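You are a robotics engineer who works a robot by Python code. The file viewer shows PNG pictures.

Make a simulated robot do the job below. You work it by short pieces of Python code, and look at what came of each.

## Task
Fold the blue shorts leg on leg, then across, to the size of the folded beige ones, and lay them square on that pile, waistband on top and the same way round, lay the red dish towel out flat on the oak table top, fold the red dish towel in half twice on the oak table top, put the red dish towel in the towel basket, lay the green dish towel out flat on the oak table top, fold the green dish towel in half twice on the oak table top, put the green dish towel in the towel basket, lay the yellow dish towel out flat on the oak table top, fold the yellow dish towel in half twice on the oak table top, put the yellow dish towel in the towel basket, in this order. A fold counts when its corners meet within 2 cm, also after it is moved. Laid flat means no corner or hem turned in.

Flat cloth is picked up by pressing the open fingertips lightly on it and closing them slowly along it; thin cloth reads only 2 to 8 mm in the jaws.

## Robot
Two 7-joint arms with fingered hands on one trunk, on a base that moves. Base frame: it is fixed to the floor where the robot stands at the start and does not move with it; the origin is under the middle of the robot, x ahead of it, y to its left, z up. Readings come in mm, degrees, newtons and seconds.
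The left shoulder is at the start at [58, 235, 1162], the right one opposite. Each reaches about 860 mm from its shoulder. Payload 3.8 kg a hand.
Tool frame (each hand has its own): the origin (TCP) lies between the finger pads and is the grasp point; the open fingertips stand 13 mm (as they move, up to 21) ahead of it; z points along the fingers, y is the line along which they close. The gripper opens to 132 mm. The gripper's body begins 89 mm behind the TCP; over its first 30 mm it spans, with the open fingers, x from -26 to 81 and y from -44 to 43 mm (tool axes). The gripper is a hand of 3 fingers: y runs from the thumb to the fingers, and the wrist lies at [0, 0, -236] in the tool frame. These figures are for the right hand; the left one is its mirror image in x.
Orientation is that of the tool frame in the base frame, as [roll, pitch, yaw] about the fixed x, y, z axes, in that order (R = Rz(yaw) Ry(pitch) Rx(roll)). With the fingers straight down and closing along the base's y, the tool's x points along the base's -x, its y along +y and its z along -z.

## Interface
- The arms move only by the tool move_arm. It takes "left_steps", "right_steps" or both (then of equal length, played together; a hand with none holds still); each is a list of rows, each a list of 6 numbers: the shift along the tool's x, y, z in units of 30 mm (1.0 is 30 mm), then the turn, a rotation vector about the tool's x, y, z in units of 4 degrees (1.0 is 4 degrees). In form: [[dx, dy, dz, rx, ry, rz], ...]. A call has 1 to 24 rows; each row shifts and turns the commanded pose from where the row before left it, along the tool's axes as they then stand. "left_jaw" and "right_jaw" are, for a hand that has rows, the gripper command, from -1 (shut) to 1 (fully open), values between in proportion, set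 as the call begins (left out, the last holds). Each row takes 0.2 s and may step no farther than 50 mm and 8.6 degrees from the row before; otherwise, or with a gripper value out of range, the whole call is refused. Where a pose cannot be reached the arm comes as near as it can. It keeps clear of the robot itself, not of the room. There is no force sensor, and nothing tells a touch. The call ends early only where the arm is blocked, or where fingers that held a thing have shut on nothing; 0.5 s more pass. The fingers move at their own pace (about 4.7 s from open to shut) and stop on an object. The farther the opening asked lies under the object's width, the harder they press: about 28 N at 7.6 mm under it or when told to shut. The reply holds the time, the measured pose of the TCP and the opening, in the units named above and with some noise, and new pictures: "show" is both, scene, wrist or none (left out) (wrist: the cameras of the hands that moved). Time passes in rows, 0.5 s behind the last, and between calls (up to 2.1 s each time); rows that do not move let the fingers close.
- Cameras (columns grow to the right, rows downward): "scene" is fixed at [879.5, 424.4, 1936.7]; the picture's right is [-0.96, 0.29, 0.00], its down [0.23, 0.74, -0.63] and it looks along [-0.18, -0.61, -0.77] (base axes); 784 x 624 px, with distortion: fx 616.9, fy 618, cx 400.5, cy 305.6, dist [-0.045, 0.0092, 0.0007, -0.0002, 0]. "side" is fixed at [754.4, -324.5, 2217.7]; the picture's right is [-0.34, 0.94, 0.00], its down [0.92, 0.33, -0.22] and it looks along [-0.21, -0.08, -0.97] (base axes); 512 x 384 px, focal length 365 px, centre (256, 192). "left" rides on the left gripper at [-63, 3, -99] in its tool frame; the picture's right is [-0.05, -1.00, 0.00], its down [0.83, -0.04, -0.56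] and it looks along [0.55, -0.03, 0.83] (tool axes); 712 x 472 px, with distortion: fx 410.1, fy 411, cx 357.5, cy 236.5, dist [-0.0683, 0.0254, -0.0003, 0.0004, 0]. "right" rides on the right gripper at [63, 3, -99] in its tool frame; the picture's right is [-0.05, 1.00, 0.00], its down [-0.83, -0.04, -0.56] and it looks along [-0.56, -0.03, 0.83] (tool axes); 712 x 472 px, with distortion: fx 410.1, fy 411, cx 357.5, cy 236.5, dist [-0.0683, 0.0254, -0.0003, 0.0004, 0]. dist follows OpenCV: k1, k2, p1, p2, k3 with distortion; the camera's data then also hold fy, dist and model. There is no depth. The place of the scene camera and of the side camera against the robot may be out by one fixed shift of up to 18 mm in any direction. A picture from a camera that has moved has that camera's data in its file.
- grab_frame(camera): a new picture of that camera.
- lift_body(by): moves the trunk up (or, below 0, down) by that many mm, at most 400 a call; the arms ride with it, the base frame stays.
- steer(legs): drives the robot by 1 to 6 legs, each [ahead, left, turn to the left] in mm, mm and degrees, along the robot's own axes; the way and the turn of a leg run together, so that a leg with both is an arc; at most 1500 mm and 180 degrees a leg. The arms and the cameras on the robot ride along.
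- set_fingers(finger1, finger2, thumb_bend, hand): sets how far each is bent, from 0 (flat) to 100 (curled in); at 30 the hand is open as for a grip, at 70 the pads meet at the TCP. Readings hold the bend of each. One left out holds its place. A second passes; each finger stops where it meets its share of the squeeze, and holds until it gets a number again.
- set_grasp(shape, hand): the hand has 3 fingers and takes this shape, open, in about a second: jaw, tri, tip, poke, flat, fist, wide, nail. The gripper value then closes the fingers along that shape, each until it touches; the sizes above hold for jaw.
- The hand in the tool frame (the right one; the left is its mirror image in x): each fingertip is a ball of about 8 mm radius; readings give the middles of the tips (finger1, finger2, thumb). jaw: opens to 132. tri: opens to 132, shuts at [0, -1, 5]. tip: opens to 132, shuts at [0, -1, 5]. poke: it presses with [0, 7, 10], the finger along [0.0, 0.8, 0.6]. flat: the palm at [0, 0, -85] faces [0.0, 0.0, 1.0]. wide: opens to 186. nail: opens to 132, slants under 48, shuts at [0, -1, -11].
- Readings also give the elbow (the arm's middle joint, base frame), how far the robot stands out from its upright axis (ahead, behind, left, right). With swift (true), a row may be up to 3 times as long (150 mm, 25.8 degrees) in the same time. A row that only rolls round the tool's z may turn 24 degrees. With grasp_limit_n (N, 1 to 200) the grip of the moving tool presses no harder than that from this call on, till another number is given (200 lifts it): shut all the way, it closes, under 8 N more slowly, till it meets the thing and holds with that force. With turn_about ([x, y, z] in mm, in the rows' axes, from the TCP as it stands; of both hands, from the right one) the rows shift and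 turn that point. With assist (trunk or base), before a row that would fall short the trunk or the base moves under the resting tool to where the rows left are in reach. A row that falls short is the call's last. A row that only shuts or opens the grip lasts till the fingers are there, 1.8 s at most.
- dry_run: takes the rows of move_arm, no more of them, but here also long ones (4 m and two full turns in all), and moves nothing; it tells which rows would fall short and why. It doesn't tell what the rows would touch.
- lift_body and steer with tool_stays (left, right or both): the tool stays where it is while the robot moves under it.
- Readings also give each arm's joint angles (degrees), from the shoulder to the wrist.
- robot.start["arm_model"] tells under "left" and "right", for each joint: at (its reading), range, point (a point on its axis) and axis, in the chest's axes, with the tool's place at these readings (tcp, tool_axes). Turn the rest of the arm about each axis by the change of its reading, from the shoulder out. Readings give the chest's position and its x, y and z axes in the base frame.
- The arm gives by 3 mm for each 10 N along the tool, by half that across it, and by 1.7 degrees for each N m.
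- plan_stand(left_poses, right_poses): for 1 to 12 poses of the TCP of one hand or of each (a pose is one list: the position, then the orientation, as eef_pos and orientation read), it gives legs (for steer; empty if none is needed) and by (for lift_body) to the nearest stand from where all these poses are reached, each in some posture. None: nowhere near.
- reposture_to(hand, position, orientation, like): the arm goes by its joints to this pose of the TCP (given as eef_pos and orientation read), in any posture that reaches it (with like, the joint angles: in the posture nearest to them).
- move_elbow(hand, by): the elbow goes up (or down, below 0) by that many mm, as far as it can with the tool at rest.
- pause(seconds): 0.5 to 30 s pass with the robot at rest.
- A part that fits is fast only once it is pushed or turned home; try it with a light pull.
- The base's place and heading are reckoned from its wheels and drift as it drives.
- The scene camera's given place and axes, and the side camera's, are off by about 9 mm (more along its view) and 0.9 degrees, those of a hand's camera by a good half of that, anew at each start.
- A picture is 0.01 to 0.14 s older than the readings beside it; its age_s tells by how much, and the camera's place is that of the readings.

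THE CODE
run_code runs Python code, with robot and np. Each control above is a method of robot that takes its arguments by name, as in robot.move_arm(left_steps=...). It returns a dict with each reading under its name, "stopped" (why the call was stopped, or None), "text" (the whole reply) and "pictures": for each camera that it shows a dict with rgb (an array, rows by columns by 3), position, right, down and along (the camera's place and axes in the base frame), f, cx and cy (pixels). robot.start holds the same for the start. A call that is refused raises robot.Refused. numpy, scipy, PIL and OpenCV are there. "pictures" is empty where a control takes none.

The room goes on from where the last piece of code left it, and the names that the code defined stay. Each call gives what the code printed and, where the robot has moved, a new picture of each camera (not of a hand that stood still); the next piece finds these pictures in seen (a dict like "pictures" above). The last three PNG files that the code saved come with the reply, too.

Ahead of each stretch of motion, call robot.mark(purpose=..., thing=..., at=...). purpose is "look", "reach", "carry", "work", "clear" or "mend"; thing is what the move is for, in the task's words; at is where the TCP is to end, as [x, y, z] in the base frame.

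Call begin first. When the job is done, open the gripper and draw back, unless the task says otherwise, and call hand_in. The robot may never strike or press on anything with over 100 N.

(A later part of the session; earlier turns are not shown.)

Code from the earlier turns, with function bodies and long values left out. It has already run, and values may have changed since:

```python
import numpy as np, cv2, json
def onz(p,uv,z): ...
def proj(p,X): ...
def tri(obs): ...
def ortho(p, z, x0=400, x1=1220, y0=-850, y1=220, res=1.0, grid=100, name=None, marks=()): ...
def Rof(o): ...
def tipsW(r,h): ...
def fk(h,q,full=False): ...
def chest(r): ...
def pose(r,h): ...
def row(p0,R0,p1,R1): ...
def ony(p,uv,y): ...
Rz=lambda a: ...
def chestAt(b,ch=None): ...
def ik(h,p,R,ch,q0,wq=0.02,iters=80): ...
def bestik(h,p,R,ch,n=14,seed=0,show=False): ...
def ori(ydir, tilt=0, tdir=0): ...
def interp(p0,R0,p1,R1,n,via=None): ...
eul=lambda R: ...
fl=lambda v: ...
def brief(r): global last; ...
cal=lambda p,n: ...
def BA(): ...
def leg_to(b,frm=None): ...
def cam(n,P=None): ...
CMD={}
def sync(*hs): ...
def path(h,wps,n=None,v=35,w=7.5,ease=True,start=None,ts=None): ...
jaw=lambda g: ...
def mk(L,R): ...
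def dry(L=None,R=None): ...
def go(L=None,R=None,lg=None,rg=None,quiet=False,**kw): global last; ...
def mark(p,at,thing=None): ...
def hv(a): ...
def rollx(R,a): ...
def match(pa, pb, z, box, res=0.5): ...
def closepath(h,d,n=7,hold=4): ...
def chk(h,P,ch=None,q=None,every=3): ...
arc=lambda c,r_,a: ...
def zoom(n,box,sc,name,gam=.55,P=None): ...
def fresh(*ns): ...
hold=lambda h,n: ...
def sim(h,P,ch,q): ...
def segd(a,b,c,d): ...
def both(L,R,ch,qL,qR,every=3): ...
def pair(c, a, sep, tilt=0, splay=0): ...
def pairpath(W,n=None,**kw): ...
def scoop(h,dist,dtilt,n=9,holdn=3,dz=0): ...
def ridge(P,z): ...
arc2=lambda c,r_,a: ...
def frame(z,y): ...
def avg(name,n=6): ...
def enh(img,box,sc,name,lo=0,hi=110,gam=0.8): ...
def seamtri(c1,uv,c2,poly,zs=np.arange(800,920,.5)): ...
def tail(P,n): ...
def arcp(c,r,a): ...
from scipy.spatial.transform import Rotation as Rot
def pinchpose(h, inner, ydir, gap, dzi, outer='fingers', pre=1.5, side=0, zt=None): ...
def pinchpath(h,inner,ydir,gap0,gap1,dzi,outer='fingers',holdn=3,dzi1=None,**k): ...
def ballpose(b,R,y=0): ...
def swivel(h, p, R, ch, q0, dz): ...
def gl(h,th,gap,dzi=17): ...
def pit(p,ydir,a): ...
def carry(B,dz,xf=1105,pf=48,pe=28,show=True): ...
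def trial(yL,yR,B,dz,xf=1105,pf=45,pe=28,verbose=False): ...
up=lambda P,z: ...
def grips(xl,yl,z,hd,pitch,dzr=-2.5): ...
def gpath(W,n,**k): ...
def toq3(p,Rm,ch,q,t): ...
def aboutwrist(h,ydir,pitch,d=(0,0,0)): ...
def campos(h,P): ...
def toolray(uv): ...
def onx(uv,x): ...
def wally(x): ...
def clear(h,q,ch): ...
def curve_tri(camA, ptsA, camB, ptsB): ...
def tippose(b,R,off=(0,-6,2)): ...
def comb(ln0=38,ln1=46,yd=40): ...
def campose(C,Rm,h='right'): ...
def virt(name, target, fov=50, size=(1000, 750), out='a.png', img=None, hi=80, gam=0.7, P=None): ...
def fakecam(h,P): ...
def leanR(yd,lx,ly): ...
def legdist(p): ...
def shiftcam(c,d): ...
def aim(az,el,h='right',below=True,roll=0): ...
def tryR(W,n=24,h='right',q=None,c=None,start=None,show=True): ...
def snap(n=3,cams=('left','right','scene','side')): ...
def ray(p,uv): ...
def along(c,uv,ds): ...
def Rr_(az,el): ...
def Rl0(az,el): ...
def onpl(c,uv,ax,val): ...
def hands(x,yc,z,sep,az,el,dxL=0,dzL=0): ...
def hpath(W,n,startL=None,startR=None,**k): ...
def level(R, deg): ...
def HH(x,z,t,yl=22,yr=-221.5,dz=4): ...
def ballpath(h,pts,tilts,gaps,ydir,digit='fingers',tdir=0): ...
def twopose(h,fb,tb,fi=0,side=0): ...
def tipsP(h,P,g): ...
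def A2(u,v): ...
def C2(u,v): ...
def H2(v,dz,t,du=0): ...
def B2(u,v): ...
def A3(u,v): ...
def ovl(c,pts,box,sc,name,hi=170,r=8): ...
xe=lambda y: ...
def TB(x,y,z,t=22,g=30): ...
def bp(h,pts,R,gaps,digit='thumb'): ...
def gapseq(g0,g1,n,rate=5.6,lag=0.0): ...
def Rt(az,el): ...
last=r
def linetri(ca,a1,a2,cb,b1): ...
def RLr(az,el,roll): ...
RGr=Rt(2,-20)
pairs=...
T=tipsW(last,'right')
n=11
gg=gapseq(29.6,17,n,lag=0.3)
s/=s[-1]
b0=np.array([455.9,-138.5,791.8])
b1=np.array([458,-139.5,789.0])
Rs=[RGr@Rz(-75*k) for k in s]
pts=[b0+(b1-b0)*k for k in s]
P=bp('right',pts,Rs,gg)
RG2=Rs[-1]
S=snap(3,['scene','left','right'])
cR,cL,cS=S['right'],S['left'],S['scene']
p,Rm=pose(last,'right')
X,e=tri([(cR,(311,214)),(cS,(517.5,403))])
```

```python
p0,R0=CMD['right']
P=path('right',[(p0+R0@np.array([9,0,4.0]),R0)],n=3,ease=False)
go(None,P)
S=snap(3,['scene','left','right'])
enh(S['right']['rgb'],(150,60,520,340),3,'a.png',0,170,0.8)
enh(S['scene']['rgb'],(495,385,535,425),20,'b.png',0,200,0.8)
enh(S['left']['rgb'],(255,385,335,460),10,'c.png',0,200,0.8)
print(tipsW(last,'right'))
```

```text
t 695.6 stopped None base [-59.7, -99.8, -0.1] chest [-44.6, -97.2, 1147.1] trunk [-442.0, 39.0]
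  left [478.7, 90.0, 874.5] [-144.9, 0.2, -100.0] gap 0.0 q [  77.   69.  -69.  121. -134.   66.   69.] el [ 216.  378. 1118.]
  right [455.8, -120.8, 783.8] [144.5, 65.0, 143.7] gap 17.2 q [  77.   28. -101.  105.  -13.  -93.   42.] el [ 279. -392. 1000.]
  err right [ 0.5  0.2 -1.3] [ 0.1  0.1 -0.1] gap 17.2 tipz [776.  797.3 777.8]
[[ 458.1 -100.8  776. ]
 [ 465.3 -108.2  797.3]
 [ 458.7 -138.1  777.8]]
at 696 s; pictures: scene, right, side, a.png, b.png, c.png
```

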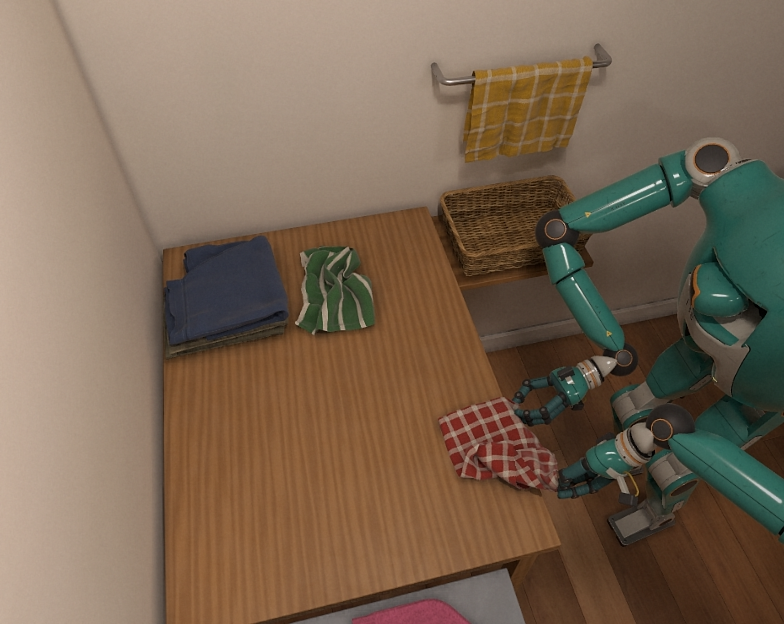

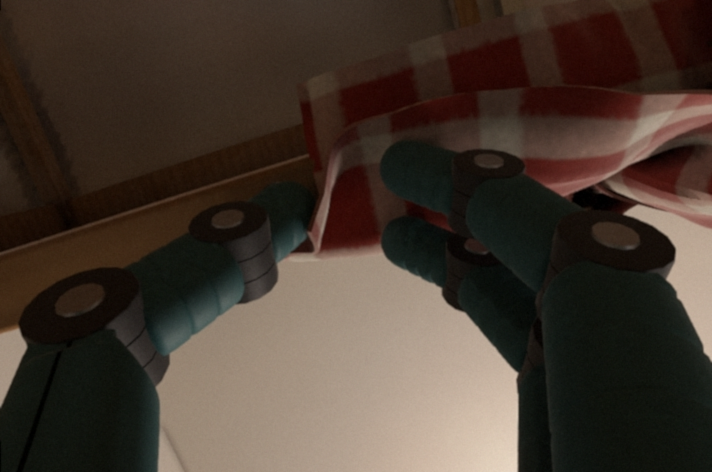

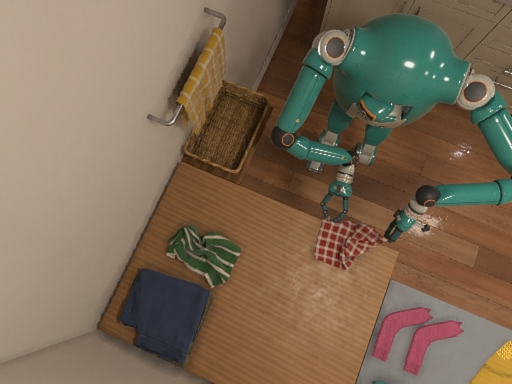

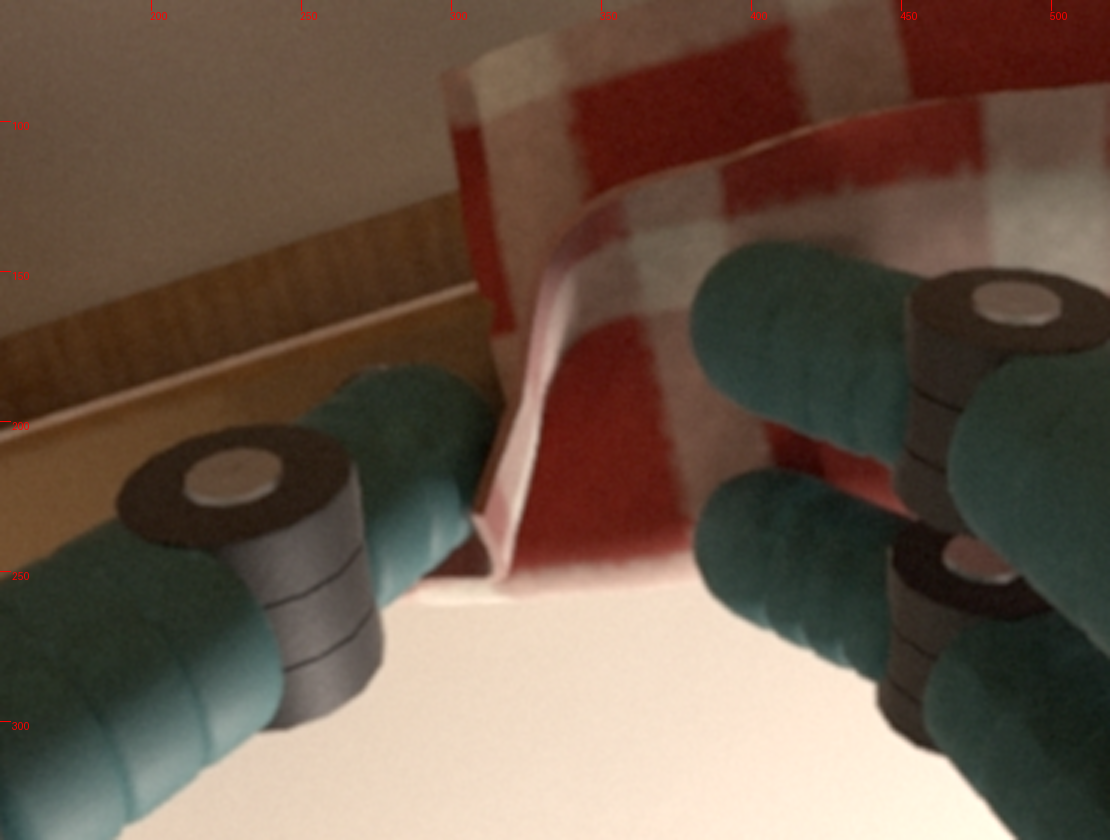

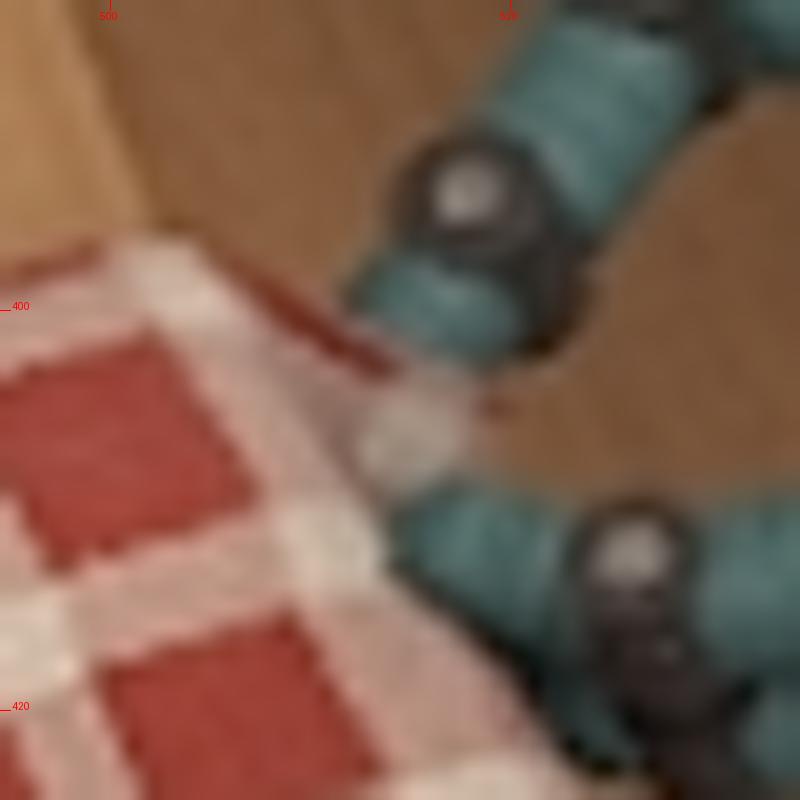

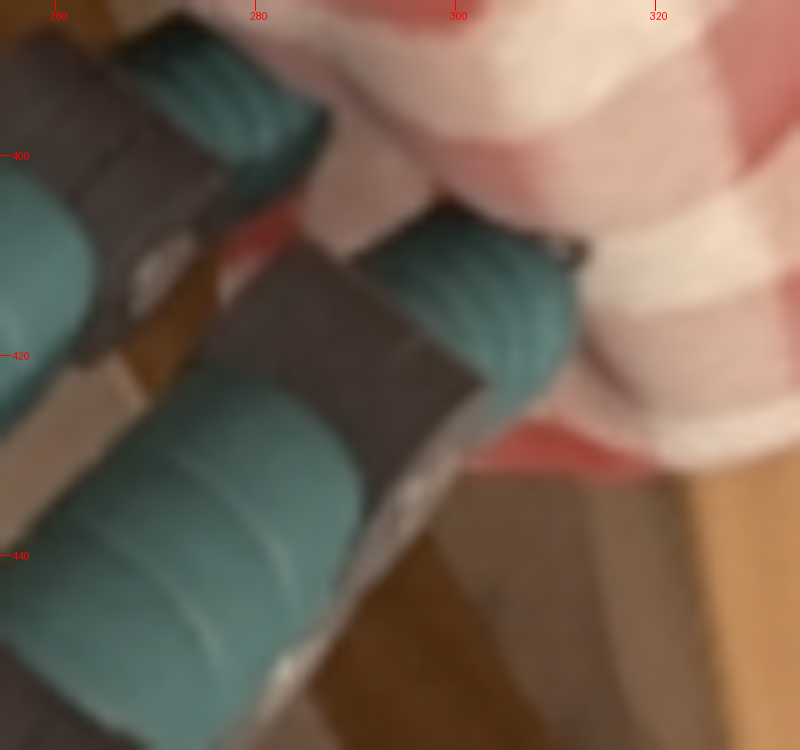

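```python
n=6
gg=gapseq(17.2,-4,n,lag=0.3)
b0=np.array([458.4,-138.0,778.8])
pts=[b0+np.array([-2.5,0,0])*min(1,(i+1)/3) for i in range(n)]
P=bp('right',pts,RG2,gg)
go(None,P,rg=0)
print(last['right_fingertips'],last['right_bend'])
S=snap(3,['scene','left','right'])
enh(S['right']['rgb'],(150,60,520,340),3,'a.png',0,170,0.8)
enh(S['scene']['rgb'],(480,370,560,450),10,'b.png',0,200,0.8)
enh(S['left']['rgb'],(235,370,345,470),8,'c.png',0,200,0.8)
```

```text
t 697.2 stopped None base [-59.7, -99.8, -0.1] chest [-44.6, -97.3, 1147.1] trunk [-442.0, 39.0]
  left [478.7, 89.9, 874.5] [-144.9, 0.2, -100.0] gap 0.0 q [  77.   69.  -69.  121. -134.   66.   69.] el [ 216.  378. 1118.]
  right [451.9, -132.1, 780.4] [144.5, 65.0, 143.7] gap 0.0 q [  76.   30. -102.  106.  -14.  -93.   42.] el [ 276. -401.  999.]
  err right [-0.  -0.1 -1.5] [ 0.1  0.1 -0.1] gap 0.0 tipz [768.5 790.5 778. ]
[[11.7, 3.5, 6.4], [-12.2, 5.6, 6.7], [-0.4, -4.9, 4.6]] [71.0, 71.0, 70.0]
at 698 s; pictures: scene, right, side, a.png, b.png, c.png
```

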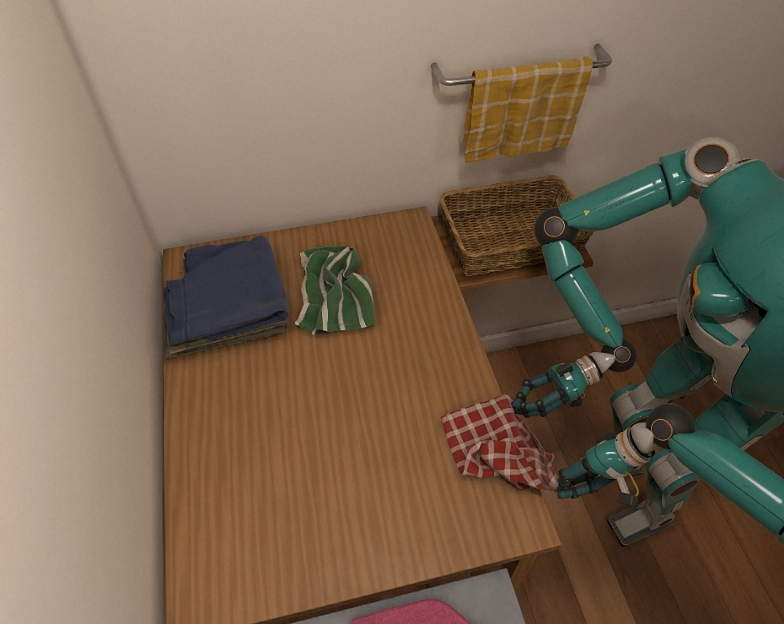

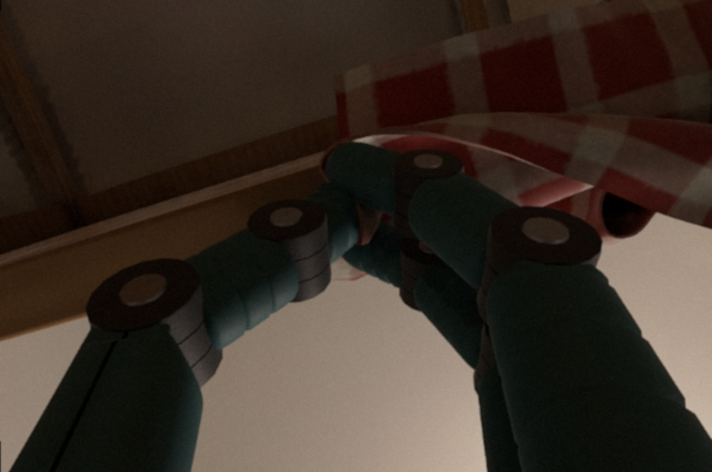

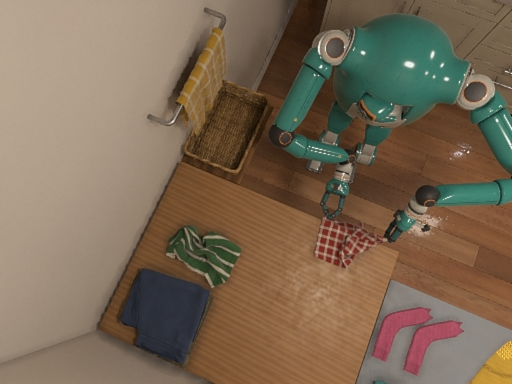

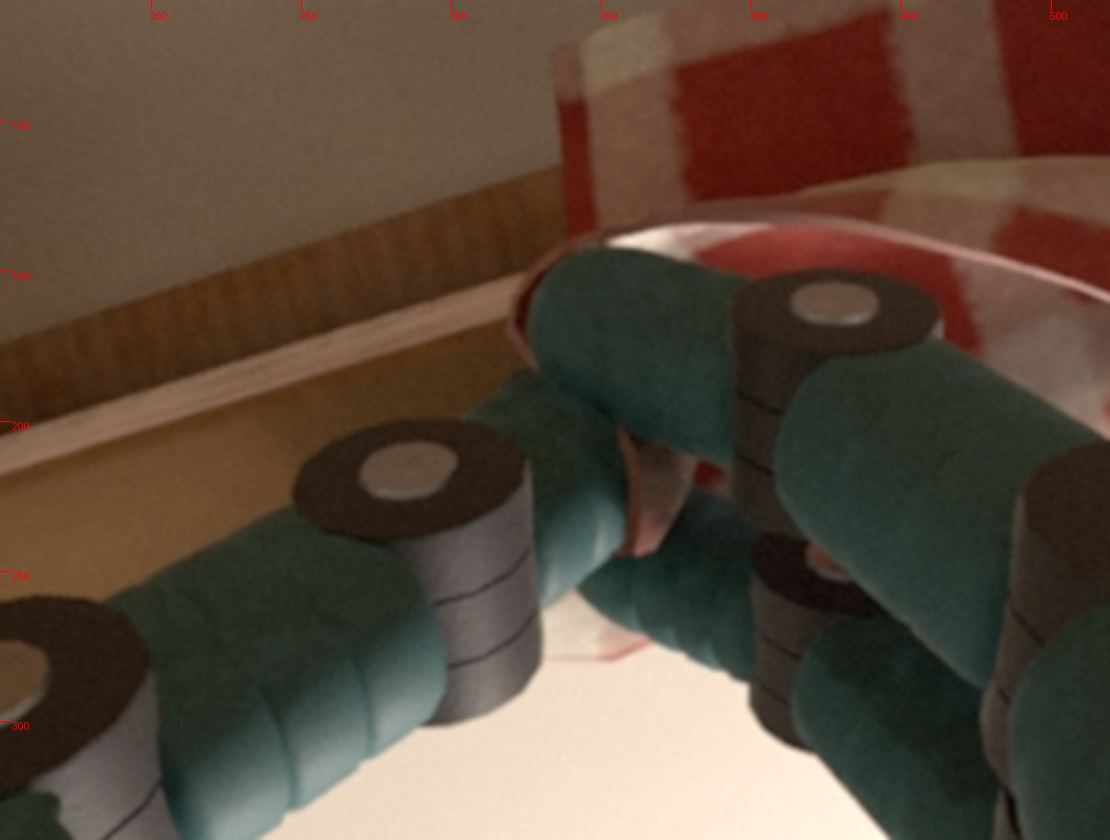

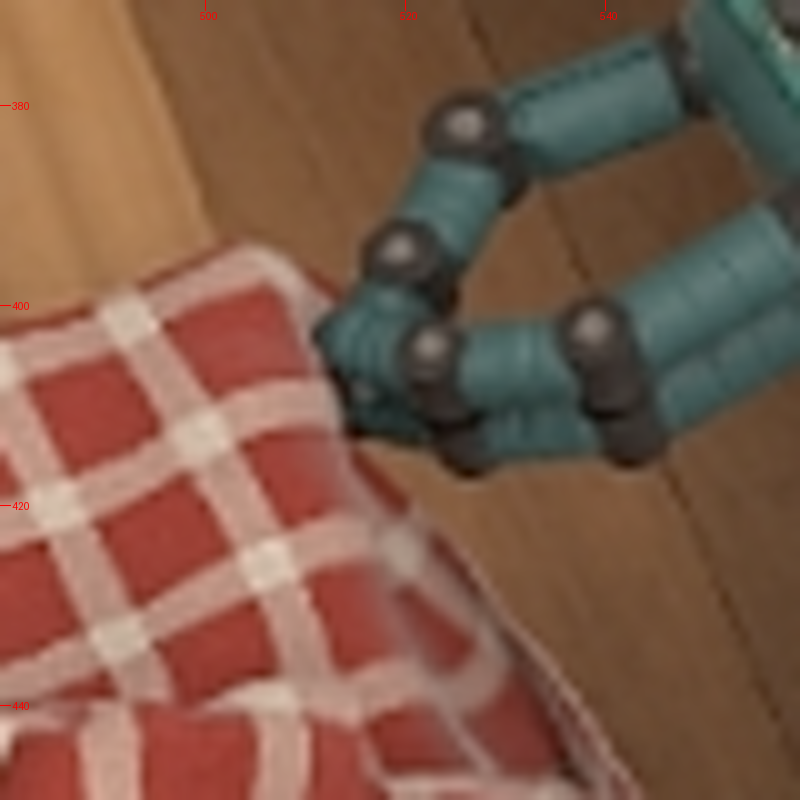

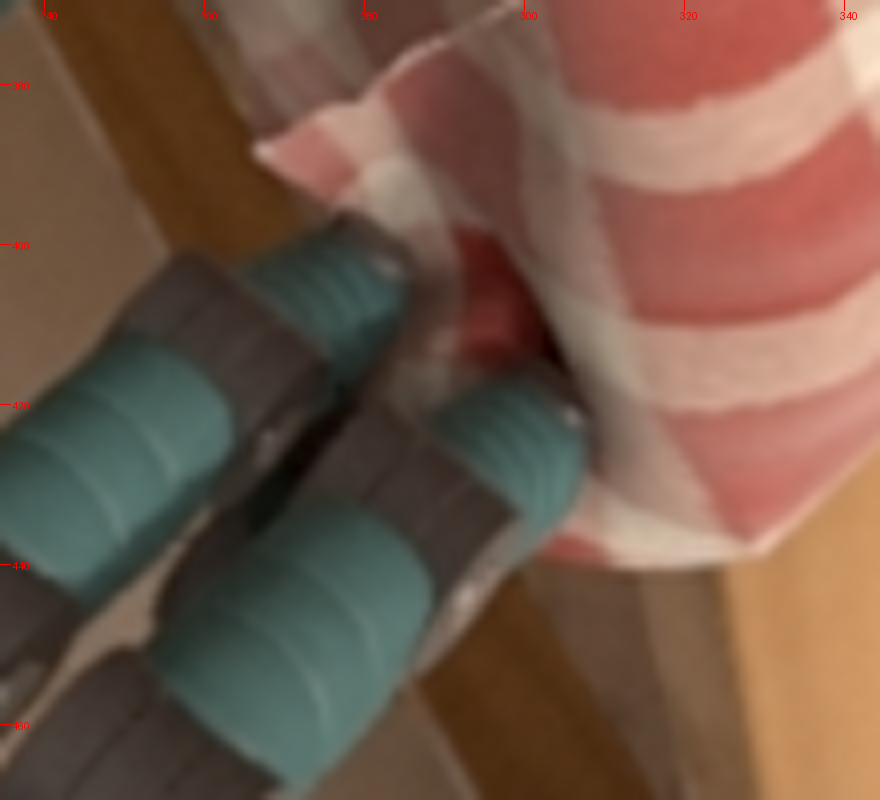

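```python
ch=chest(last); qL=np.array(last['left_joint angles']); qR=np.array(last['right_joint angles'])
YC=-75
def HP(x,z,el,sep=270,yc=None,az=3,dxL=0):
    yc=YC if yc is None else yc
    # hands along the table edge direction (edge leans 0.052 per mm of y)
    L=(np.array([x+0.052*sep/2+dxL,yc+sep/2,z]),RLr(-3-az,el,-180))
    R=(np.array([x-0.052*sep/2,yc-sep/2,z]),Rt(-3+az,el))
    return L,R
W=[HP(445,930,-40,255),HP(435,1120,-50,265)]
L=path('left',[w[0] for w in W],n=16); R=path('right',[w[1] for w in W],n=16)
both(L,R,ch,qL,qR,3)
```

```text
0 L 0 [474.  84. 881.] [  77.   69.  -68.  123. -136.   67.   72.] R 0 [ 451. -138.  783.] [  76.   31. -100.  108.  -14.  -93.   44.] elR [ 274. -408.  998.] d 314
3 L 0 [453.  54. 921.] [  76.   66.  -68.  134. -151.   79.   85.] R 0 [ 448. -167.  808.] [ 71.  38. -89. 116.  -8. -94.  57.] elR [ 261. -446.  996.] d 272
6 L 0 [448.  53. 966.] [  81.   67.  -64.  137. -143.   83.   85.] R 0 [ 444. -190.  858.] [ 69.  43. -75. 126.   2. -97.  68.] elR [ 250. -478. 1004.] d 272
9 L 0 [ 444.   53. 1016.] [  88.   69.  -59.  136. -129.   86.   81.] R 0 [ 439. -202.  922.] [  67.   46.  -57.  133.   17. -101.   79.] elR [ 246. -493. 1014.] d 282
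12 L 0 [ 442.   55. 1071.] [  95.   71.  -54.  132. -116.   89.   77.] R 0 [ 433. -206. 1014.] [  78.   47.  -45.  134.   41. -110.   79.] elR [ 275. -484. 1072.] d 280
15 L 0 [ 442.   58. 1120.] [ 101.   71.  -51.  127. -106.   92.   72.] R 0 [ 428. -207. 1120.] [  96.   51.  -39.  126.   65. -114.   80.] elR [ 291. -476. 1169.] d 281
at 698 s; pictures: none, as the robot has not moved
```

```python
def HPath(W,n,ts=None,startL=None,startR=None,ease=True):
    sl=startL or CMD['left']; sr=startR or CMD['right']
    if ts is None:
        pl=[sl]+[w[0] for w in W]; pr=[sr]+[w[1] for w in W]
        d=[max(np.linalg.norm(pl[i+1][0]-pl[i][0])/35,np.linalg.norm(pr[i+1][0]-pr[i][0])/35,
               np.degrees(Rot.from_matrix(pl[i][1].T@pl[i+1][1]).magnitude())/7,np.degrees(Rot.from_matrix(pr[i][1].T@pr[i+1][1]).magnitude())/7,1e-3) for i in range(len(W))]
        ts=np.cumsum(d)
    return path('left',[w[0] for w in W],n=n,ts=ts,start=sl,ease=ease),path('right',[w[1] for w in W],n=n,ts=ts,start=sr,ease=ease)
W=[HP(440,930,-35,252),HP(440,1110,-38,266)]
L1,R1=HPath(W,18,ts=[10,16])
print([round(np.linalg.norm(a[0]-b[0])) for a,b in zip(L1,R1)])
a,b=both(L1,R1,ch,qL,qR,4)
W=[HP(560,1100,-50),HP(690,1040,-58),HP(715,960,-58),HP(620,935,-52),HP(520,880,-44),HP(470,822,-36)]
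L2,R2=HPath(W,24,startL=L1[-1],startR=R1[-1])
both(L2,R2,ch,a,b,2)
print(dry(L1,R1))
```

```text
[243, 243, 244, 244, 245, 245, 246, 248, 249, 250, 252, 254, 256, 258, 260, 262, 265, 266]
0 L 0 [476.  87. 875.] [  77.   69.  -69.  122. -135.   66.   71.] R 0 [ 451. -137.  785.] [  76.   31. -101.  108.  -14.  -94.   44.] elR [ 275. -408.  998.] d 317
4 L 0 [459.  65. 886.] [  74.   66.  -69.  130. -149.   73.   81.] R 0 [ 441. -171.  825.] [ 71.  39. -87. 120.  -9. -96.  60.] elR [ 257. -455.  997.] d 284
8 L 0 [448.  53. 912.] [  73.   65.  -69.  135. -158.   80.   87.] R 0 [ 435. -195.  890.] [  67.   45.  -70.  132.    2. -100.   74.] elR [ 243. -488. 1003.] d 268
12 L 0 [447.  51. 962.] [  77.   66.  -65.  139. -155.   84.   87.] R 0 [ 433. -204.  972.] [  70.   46.  -53.  138.   19. -107.   80.] elR [ 254. -492. 1029.] d 276
16 L 0 [ 447.   57. 1092.] [  92.   72.  -52.  138. -126.   89.   80.] R 0 [ 433. -208. 1093.] [  87.   50.  -42.  136.   45. -114.   81.] elR [ 286. -482. 1124.] d 284
17 L 0 [ 447.   58. 1110.] [  95.   72.  -50.  136. -123.   89.   78.] R 0 [ 433. -208. 1110.] [  90.   51.  -41.  135.   48. -114.   81.] elR [ 288. -481. 1140.] d 286
0 L 0 [ 461.   58. 1110.] [  95.   71.  -51.  133. -122.   88.   76.] R 0 [ 447. -208. 1110.] [  89.   49.  -39.  131.   48. -114.   77.] elR [ 289. -477. 1131.] d 286
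2 L 0 [ 517.   60. 1106.] [  97.   67.  -53.  117. -118.   85.   65.] R 0 [ 503. -210. 1106.] [  86.   44.  -34.  116.   45. -111.   64.] elR [ 296. -456. 1109.] d 287
4 L 0 [ 571.   60. 1099.] [  99.   61.  -55.  101. -114.   83.   55.] R 0 [ 557. -210. 1099.] [  88.   39.  -32.  100.   44. -107.   54.] elR [ 305. -432. 1108.] d 286
6 L 0 [ 629.   60. 1084.] [ 101.   53.  -57.   83. -113.   80.   45.] R 0 [ 615. -210. 1084.] [  90.   35.  -32.   83.   41. -101.   45.] elR [ 313. -405. 1112.] d 285
8 L 0 [ 680.   60. 1057.] [ 102.   45.  -59.   62. -112.   76.   34.] R 0 [ 666. -210. 1057.] [ 94.  30. -33.  64.  40. -92.  37.] elR [ 320. -372. 1123.] d 284
10 L 0 [ 708.   60. 1016.] [ 102.   38.  -60.   48. -112.   71.   27.] R 0 [ 694. -210. 1016.] [ 95.  26. -34.  51.  40. -85.  32.] elR [ 322. -350. 1122.] d 284
12 L 0 [722.  60. 961.] [  99.   34.  -61.   42. -113.   65.   24.] R 0 [ 708. -210.  961.] [ 92.  23. -35.  45.  38. -77.  31.] elR [ 319. -339. 1102.] d 284
14 L 0 [680.  60. 946.] [  92.   44.  -62.   67. -119.   65.   40.] R 0 [ 666. -210.  946.] [ 82.  29. -36.  69.  35. -83.  41.] elR [ 303. -387. 1055.] d 285
16 L 0 [617.  60. 931.] [  86.   53.  -63.   91. -128.   67.   56.] R 0 [ 603. -210.  931.] [ 72.  34. -37.  91.  30. -89.  50.] elR [ 277. -429. 1015.] d 286
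18 L 0 [566.  60. 907.] [  79.   58.  -64.  106. -139.   68.   67.] R 0 [ 552. -210.  907.] [ 64.  36. -39. 106.  24. -90.  57.] elR [ 249. -454.  983.] d 287
20 L 0 [522.  60. 875.] [  72.   60.  -66.  117. -152.   69.   77.] R 0 [ 508. -210.  875.] [ 56.  38. -43. 116.  14. -90.  63.] elR [ 217. -472.  953.] d 288
22 L 16 [485.  60. 834.] [  81.   61.  -89.  122. -164.   67.   98.] R 0 [ 471. -210.  834.] [ 48.  38. -50. 121.  -1. -86.  69.] elR [ 178. -485.  924.] d 288
23 L 26 [477.  60. 822.] [ 105.   53. -120.  121. -164.   66.  124.] R 0 [ 463. -210.  822.] [ 46.  38. -51. 121.  -5. -85.  70.] elR [ 168. -487.  917.] d 277
every row is in reach
True
at 698 s; pictures: scene, side
```

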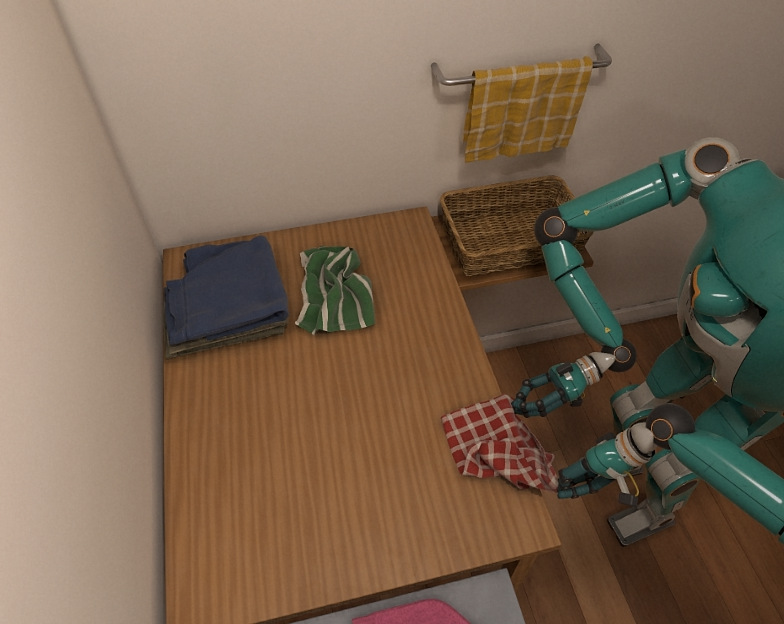

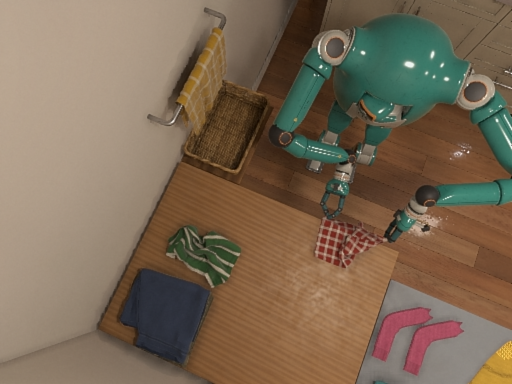

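```python
mark('mend',[440,-75,1110])
go(L1,R1)
print(last['left_fingertips'],last['right_fingertips'])
```

```text
t 701.7 stopped None base [-59.8, -99.8, -0.1] chest [-44.3, -97.3, 1146.3] trunk [-442.0, 39.0]
  left [447.3, 57.1, 1109.5] [-128.1, -0.1, -96.2] gap 0.0 q [  96.   73.  -52.  136. -122.   88.   78.] el [ 222.  370. 1204.]
  right [434.4, -207.7, 1108.4] [128.0, 0.2, 90.0] gap 0.0 q [  97.   56.  -49.  134.   53. -108.   86.] el [ 281. -494. 1177.]
  err left [ 0.4 -0.9 -0.5] [-0.1  0.1 -0.2] gap 0.0 tipz [1107.2 1104.6 1105.6]
  err right [ 1.3  0.3 -1.6] [-0.2  0.  -0. ] gap 0.0 tipz [1107.6 1107.9 1107.1]
[[-11.9, 0.1, 3.5], [12.1, 2.2, 5.1], [0.0, 2.9, 2.6]] [[12.7, 3.2, 5.4], [-11.4, 2.3, 3.9], [0.2, 0.2, 2.4]]
at 702 s; pictures: scene, right, left, side
```

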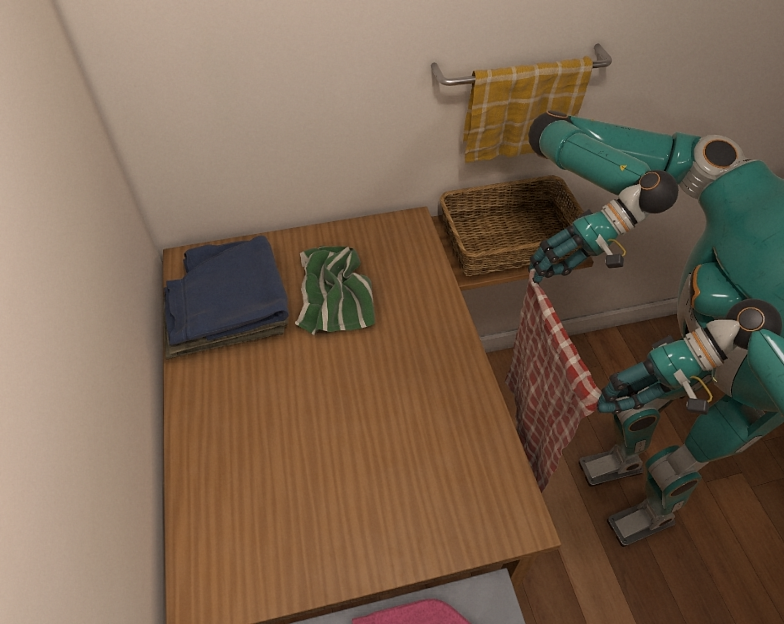

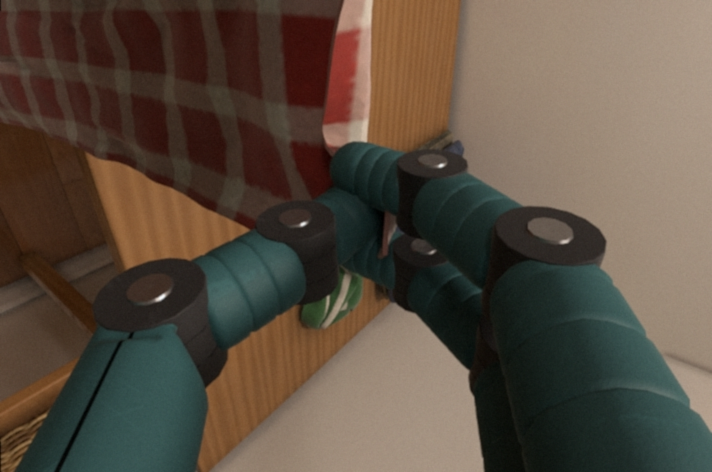

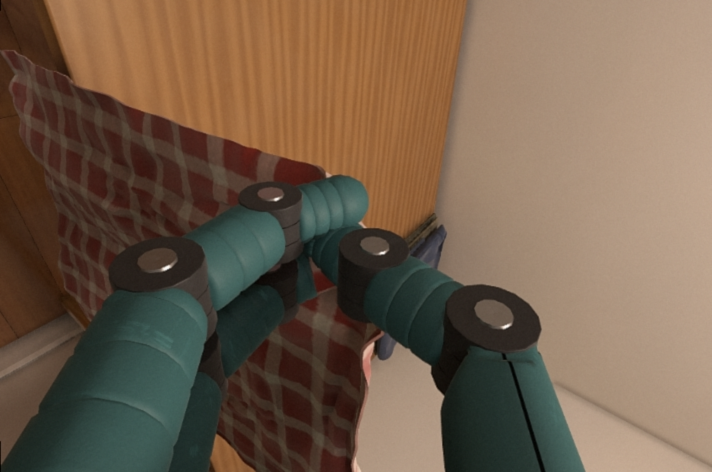

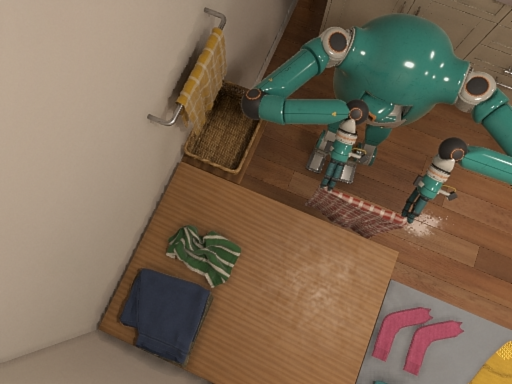

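```python
S=snap(3,['scene','left','right','side'])
enh(S['scene']['rgb'],(490,250,640,500),4,'a.png',0,170,0.8)
enh(S['left']['rgb'],(0,30,460,472),2,'b.png',0,150,0.7)
enh(S['right']['rgb'],(0,0,480,330),2,'c.png',0,150,0.7)
```

```text
at 704 s; pictures: a.png, b.png, c.png
```

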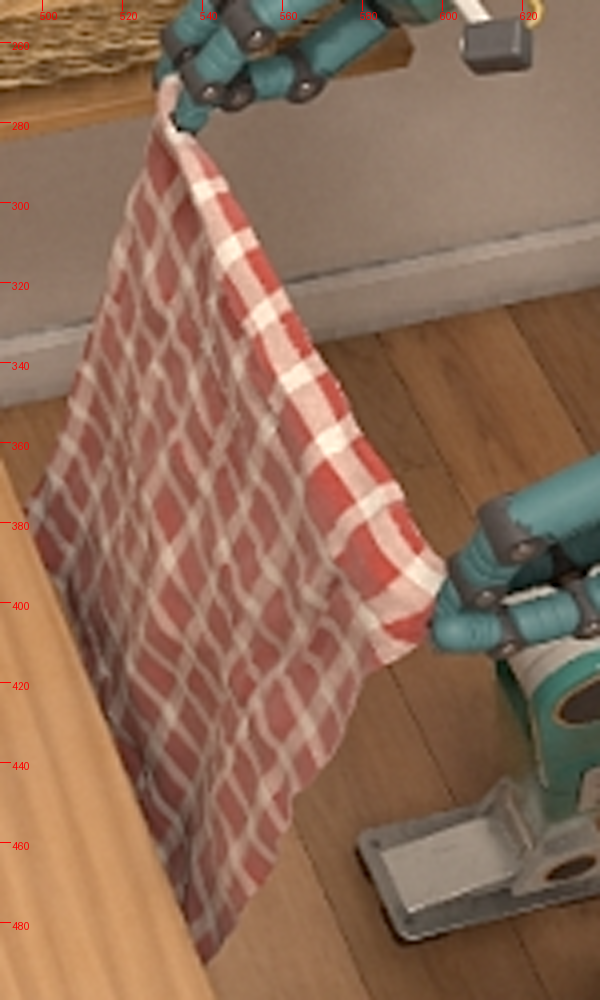

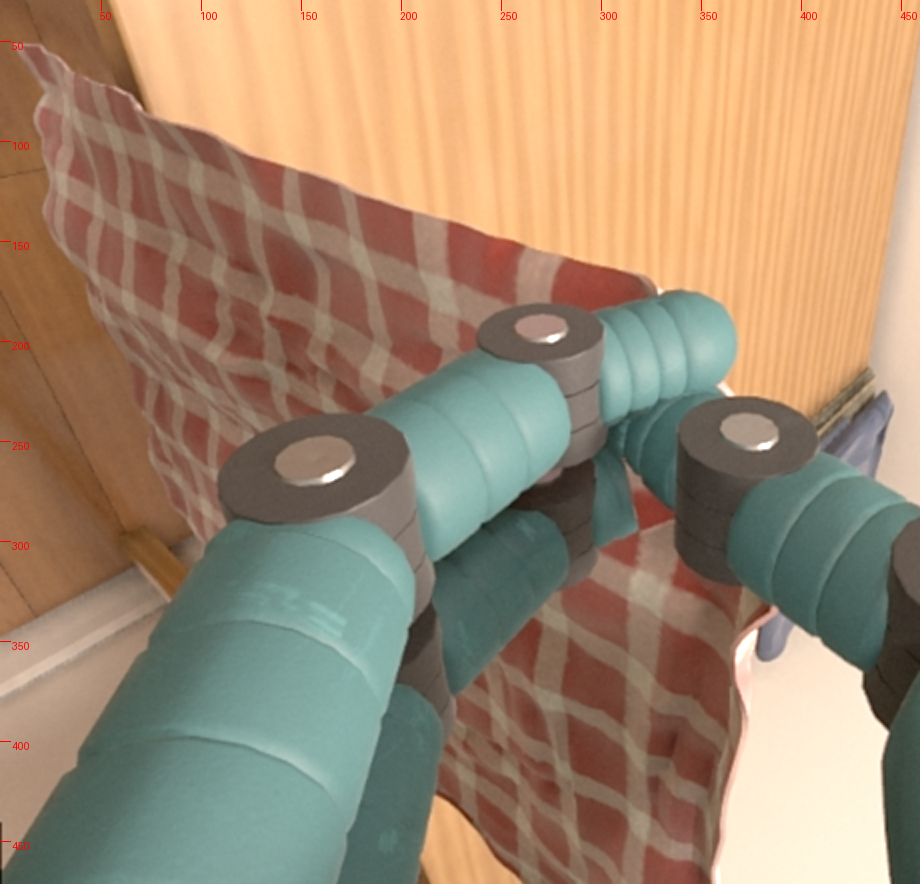

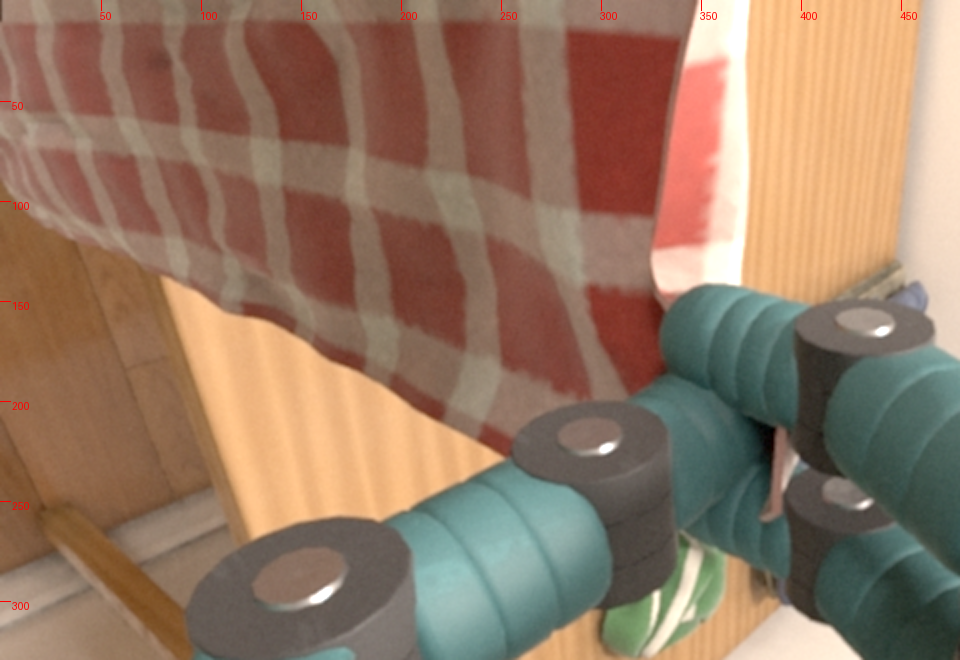

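```python
def HP(x,z,el,sep=264,yc=None,az=3,dxL=0,elL=None,dy=0):
    yc=(YC if yc is None else yc)-0.052*(x-440)+dy
    L=(np.array([x+0.052*sep/2+dxL,yc+sep/2,z]),RLr(-3-az,el if elL is None else elL,-180))
    R=(np.array([x-0.052*sep/2,yc-sep/2,z]),Rt(-3+az,el))
    return L,R
mark('work',[660,-86,1045])
W=[HP(540,1075,-48),HP(650,1045,-57)]
L2,R2=HPath(W,12)
print(dry(L2,R2))
go(L2,R2)
print(last['left_fingertips'],last['right_fingertips'])
S=snap(3,['scene','left','right','side'])
enh(S['scene']['rgb'],(380,250,600,520),4,'a.png',0,170,0.8)
ortho(S['side'],800,400,800,-320,160,2.0,50,'b.png')
```

```text
every row is in reach
True
t 707.2 stopped None base [-59.8, -99.8, -0.1] chest [-44.3, -97.4, 1146.2] trunk [-442.0, 39.0]
  left [656.3, 45.3, 1044.0] [-147.1, 0.2, -95.9] gap 0.0 q [ 102.   46.  -60.   70. -113.   77.   40.] el [ 305.  246. 1179.]
  right [643.5, -218.1, 1043.1] [147.2, -0.2, 90.1] gap 0.0 q [100.  43. -56.  73.  61. -84.  49.] el [ 311. -424. 1166.]
  err left [-0.6 -0.8 -1. ] [0.2 0.1 0.1] gap 0.0 tipz [1041.  1038.5 1040.2]
  err right [ 0.4 -0.2 -1.9] [0.2 0.2 0.1] gap 0.0 tipz [1040.3 1041.  1042. ]
[[-11.9, 0.1, 3.5], [12.1, 2.2, 5.1], [0.0, 2.9, 2.6]] [[12.7, 3.2, 5.4], [-11.4, 2.3, 3.9], [-0.2, 1.4, 2.2]]
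at 708 s; pictures: scene, right, left, side, a.png, b.png
```

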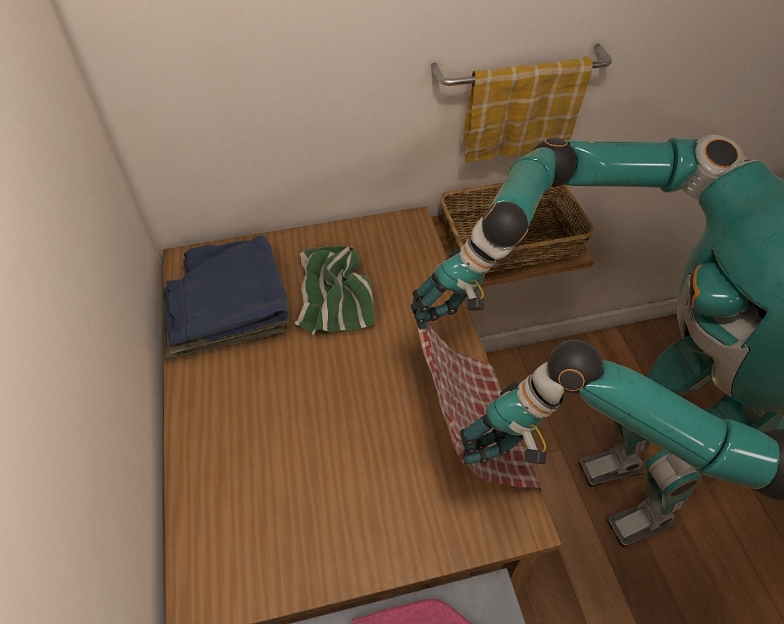

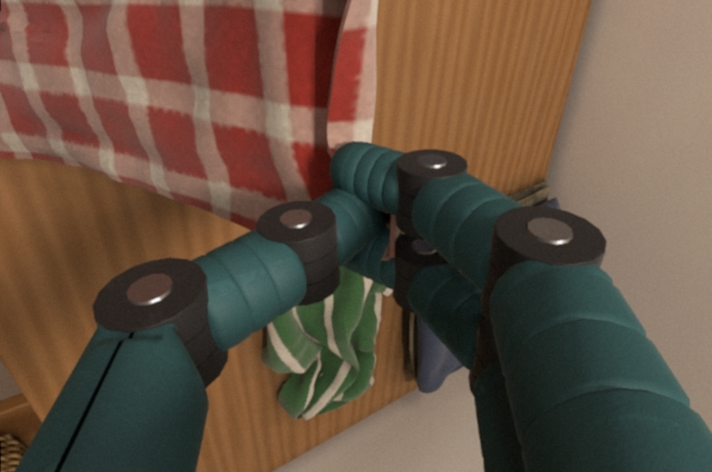

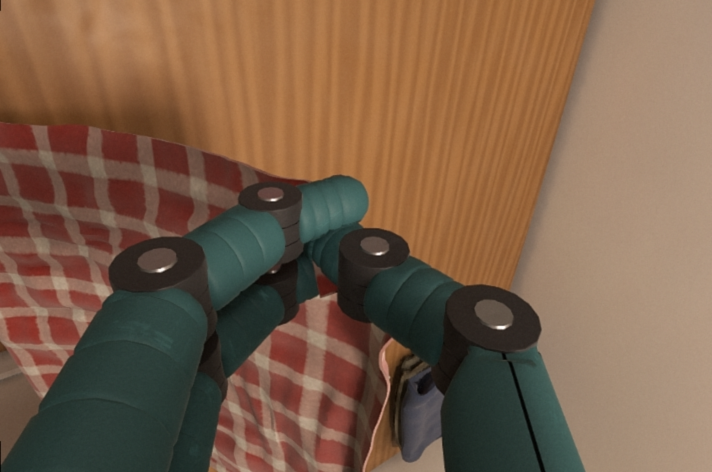

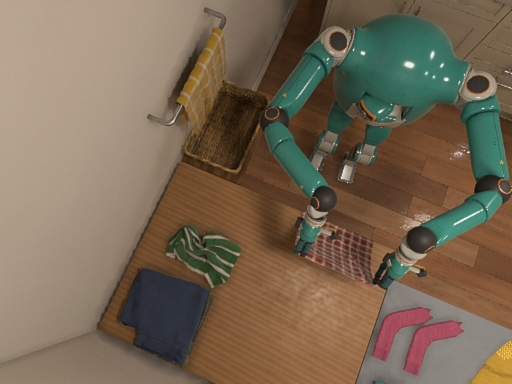

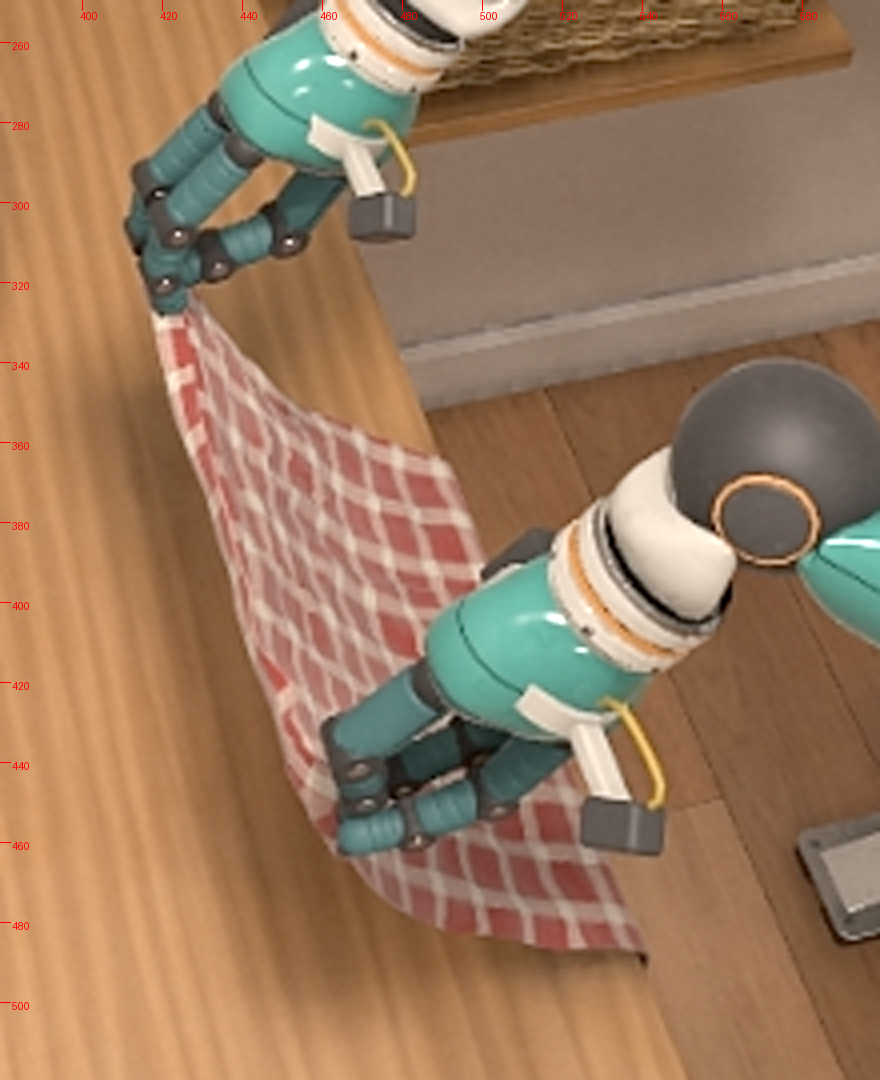

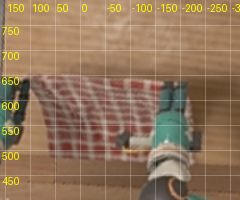

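```python
enh(S['scene']['rgb'],(410,310,510,400),10,'a.png',0,170,0.8)
enh(S['scene']['rgb'],(450,420,560,500),10,'b.png',0,170,0.8)
enh(S['left']['rgb'],(0,100,380,240),3,'c.png',0,170,0.8)
cS=S['scene']
pts=[(428,324),(437,336),(448,348),(457,352.5),(467,356),(479,361),(491,365)]
print([onz(cS,p,801).round() for p in pts[-3:]])
print([onpl(cS,p,1,-226).round() for p in pts])
print([onz(cS,p,801).round() for p in [(541,488),(519,486),(501,484)]])
```

```text
[array([ 514., -267.,  801.]), array([ 493., -247.,  801.]), array([ 472., -230.,  801.])]
[array([ 627., -226., 1010.]), array([ 607., -226.,  964.]), array([ 581., -226.,  914.]), array([ 560., -226.,  890.]), array([ 536., -226.,  868.]), array([ 506., -226.,  837.]), array([ 475., -226.,  808.])]
[array([484.,  57., 801.]), array([523.,  42., 801.]), array([554.,  28., 801.])]
at 708 s; pictures: a.png, b.png, c.png
```

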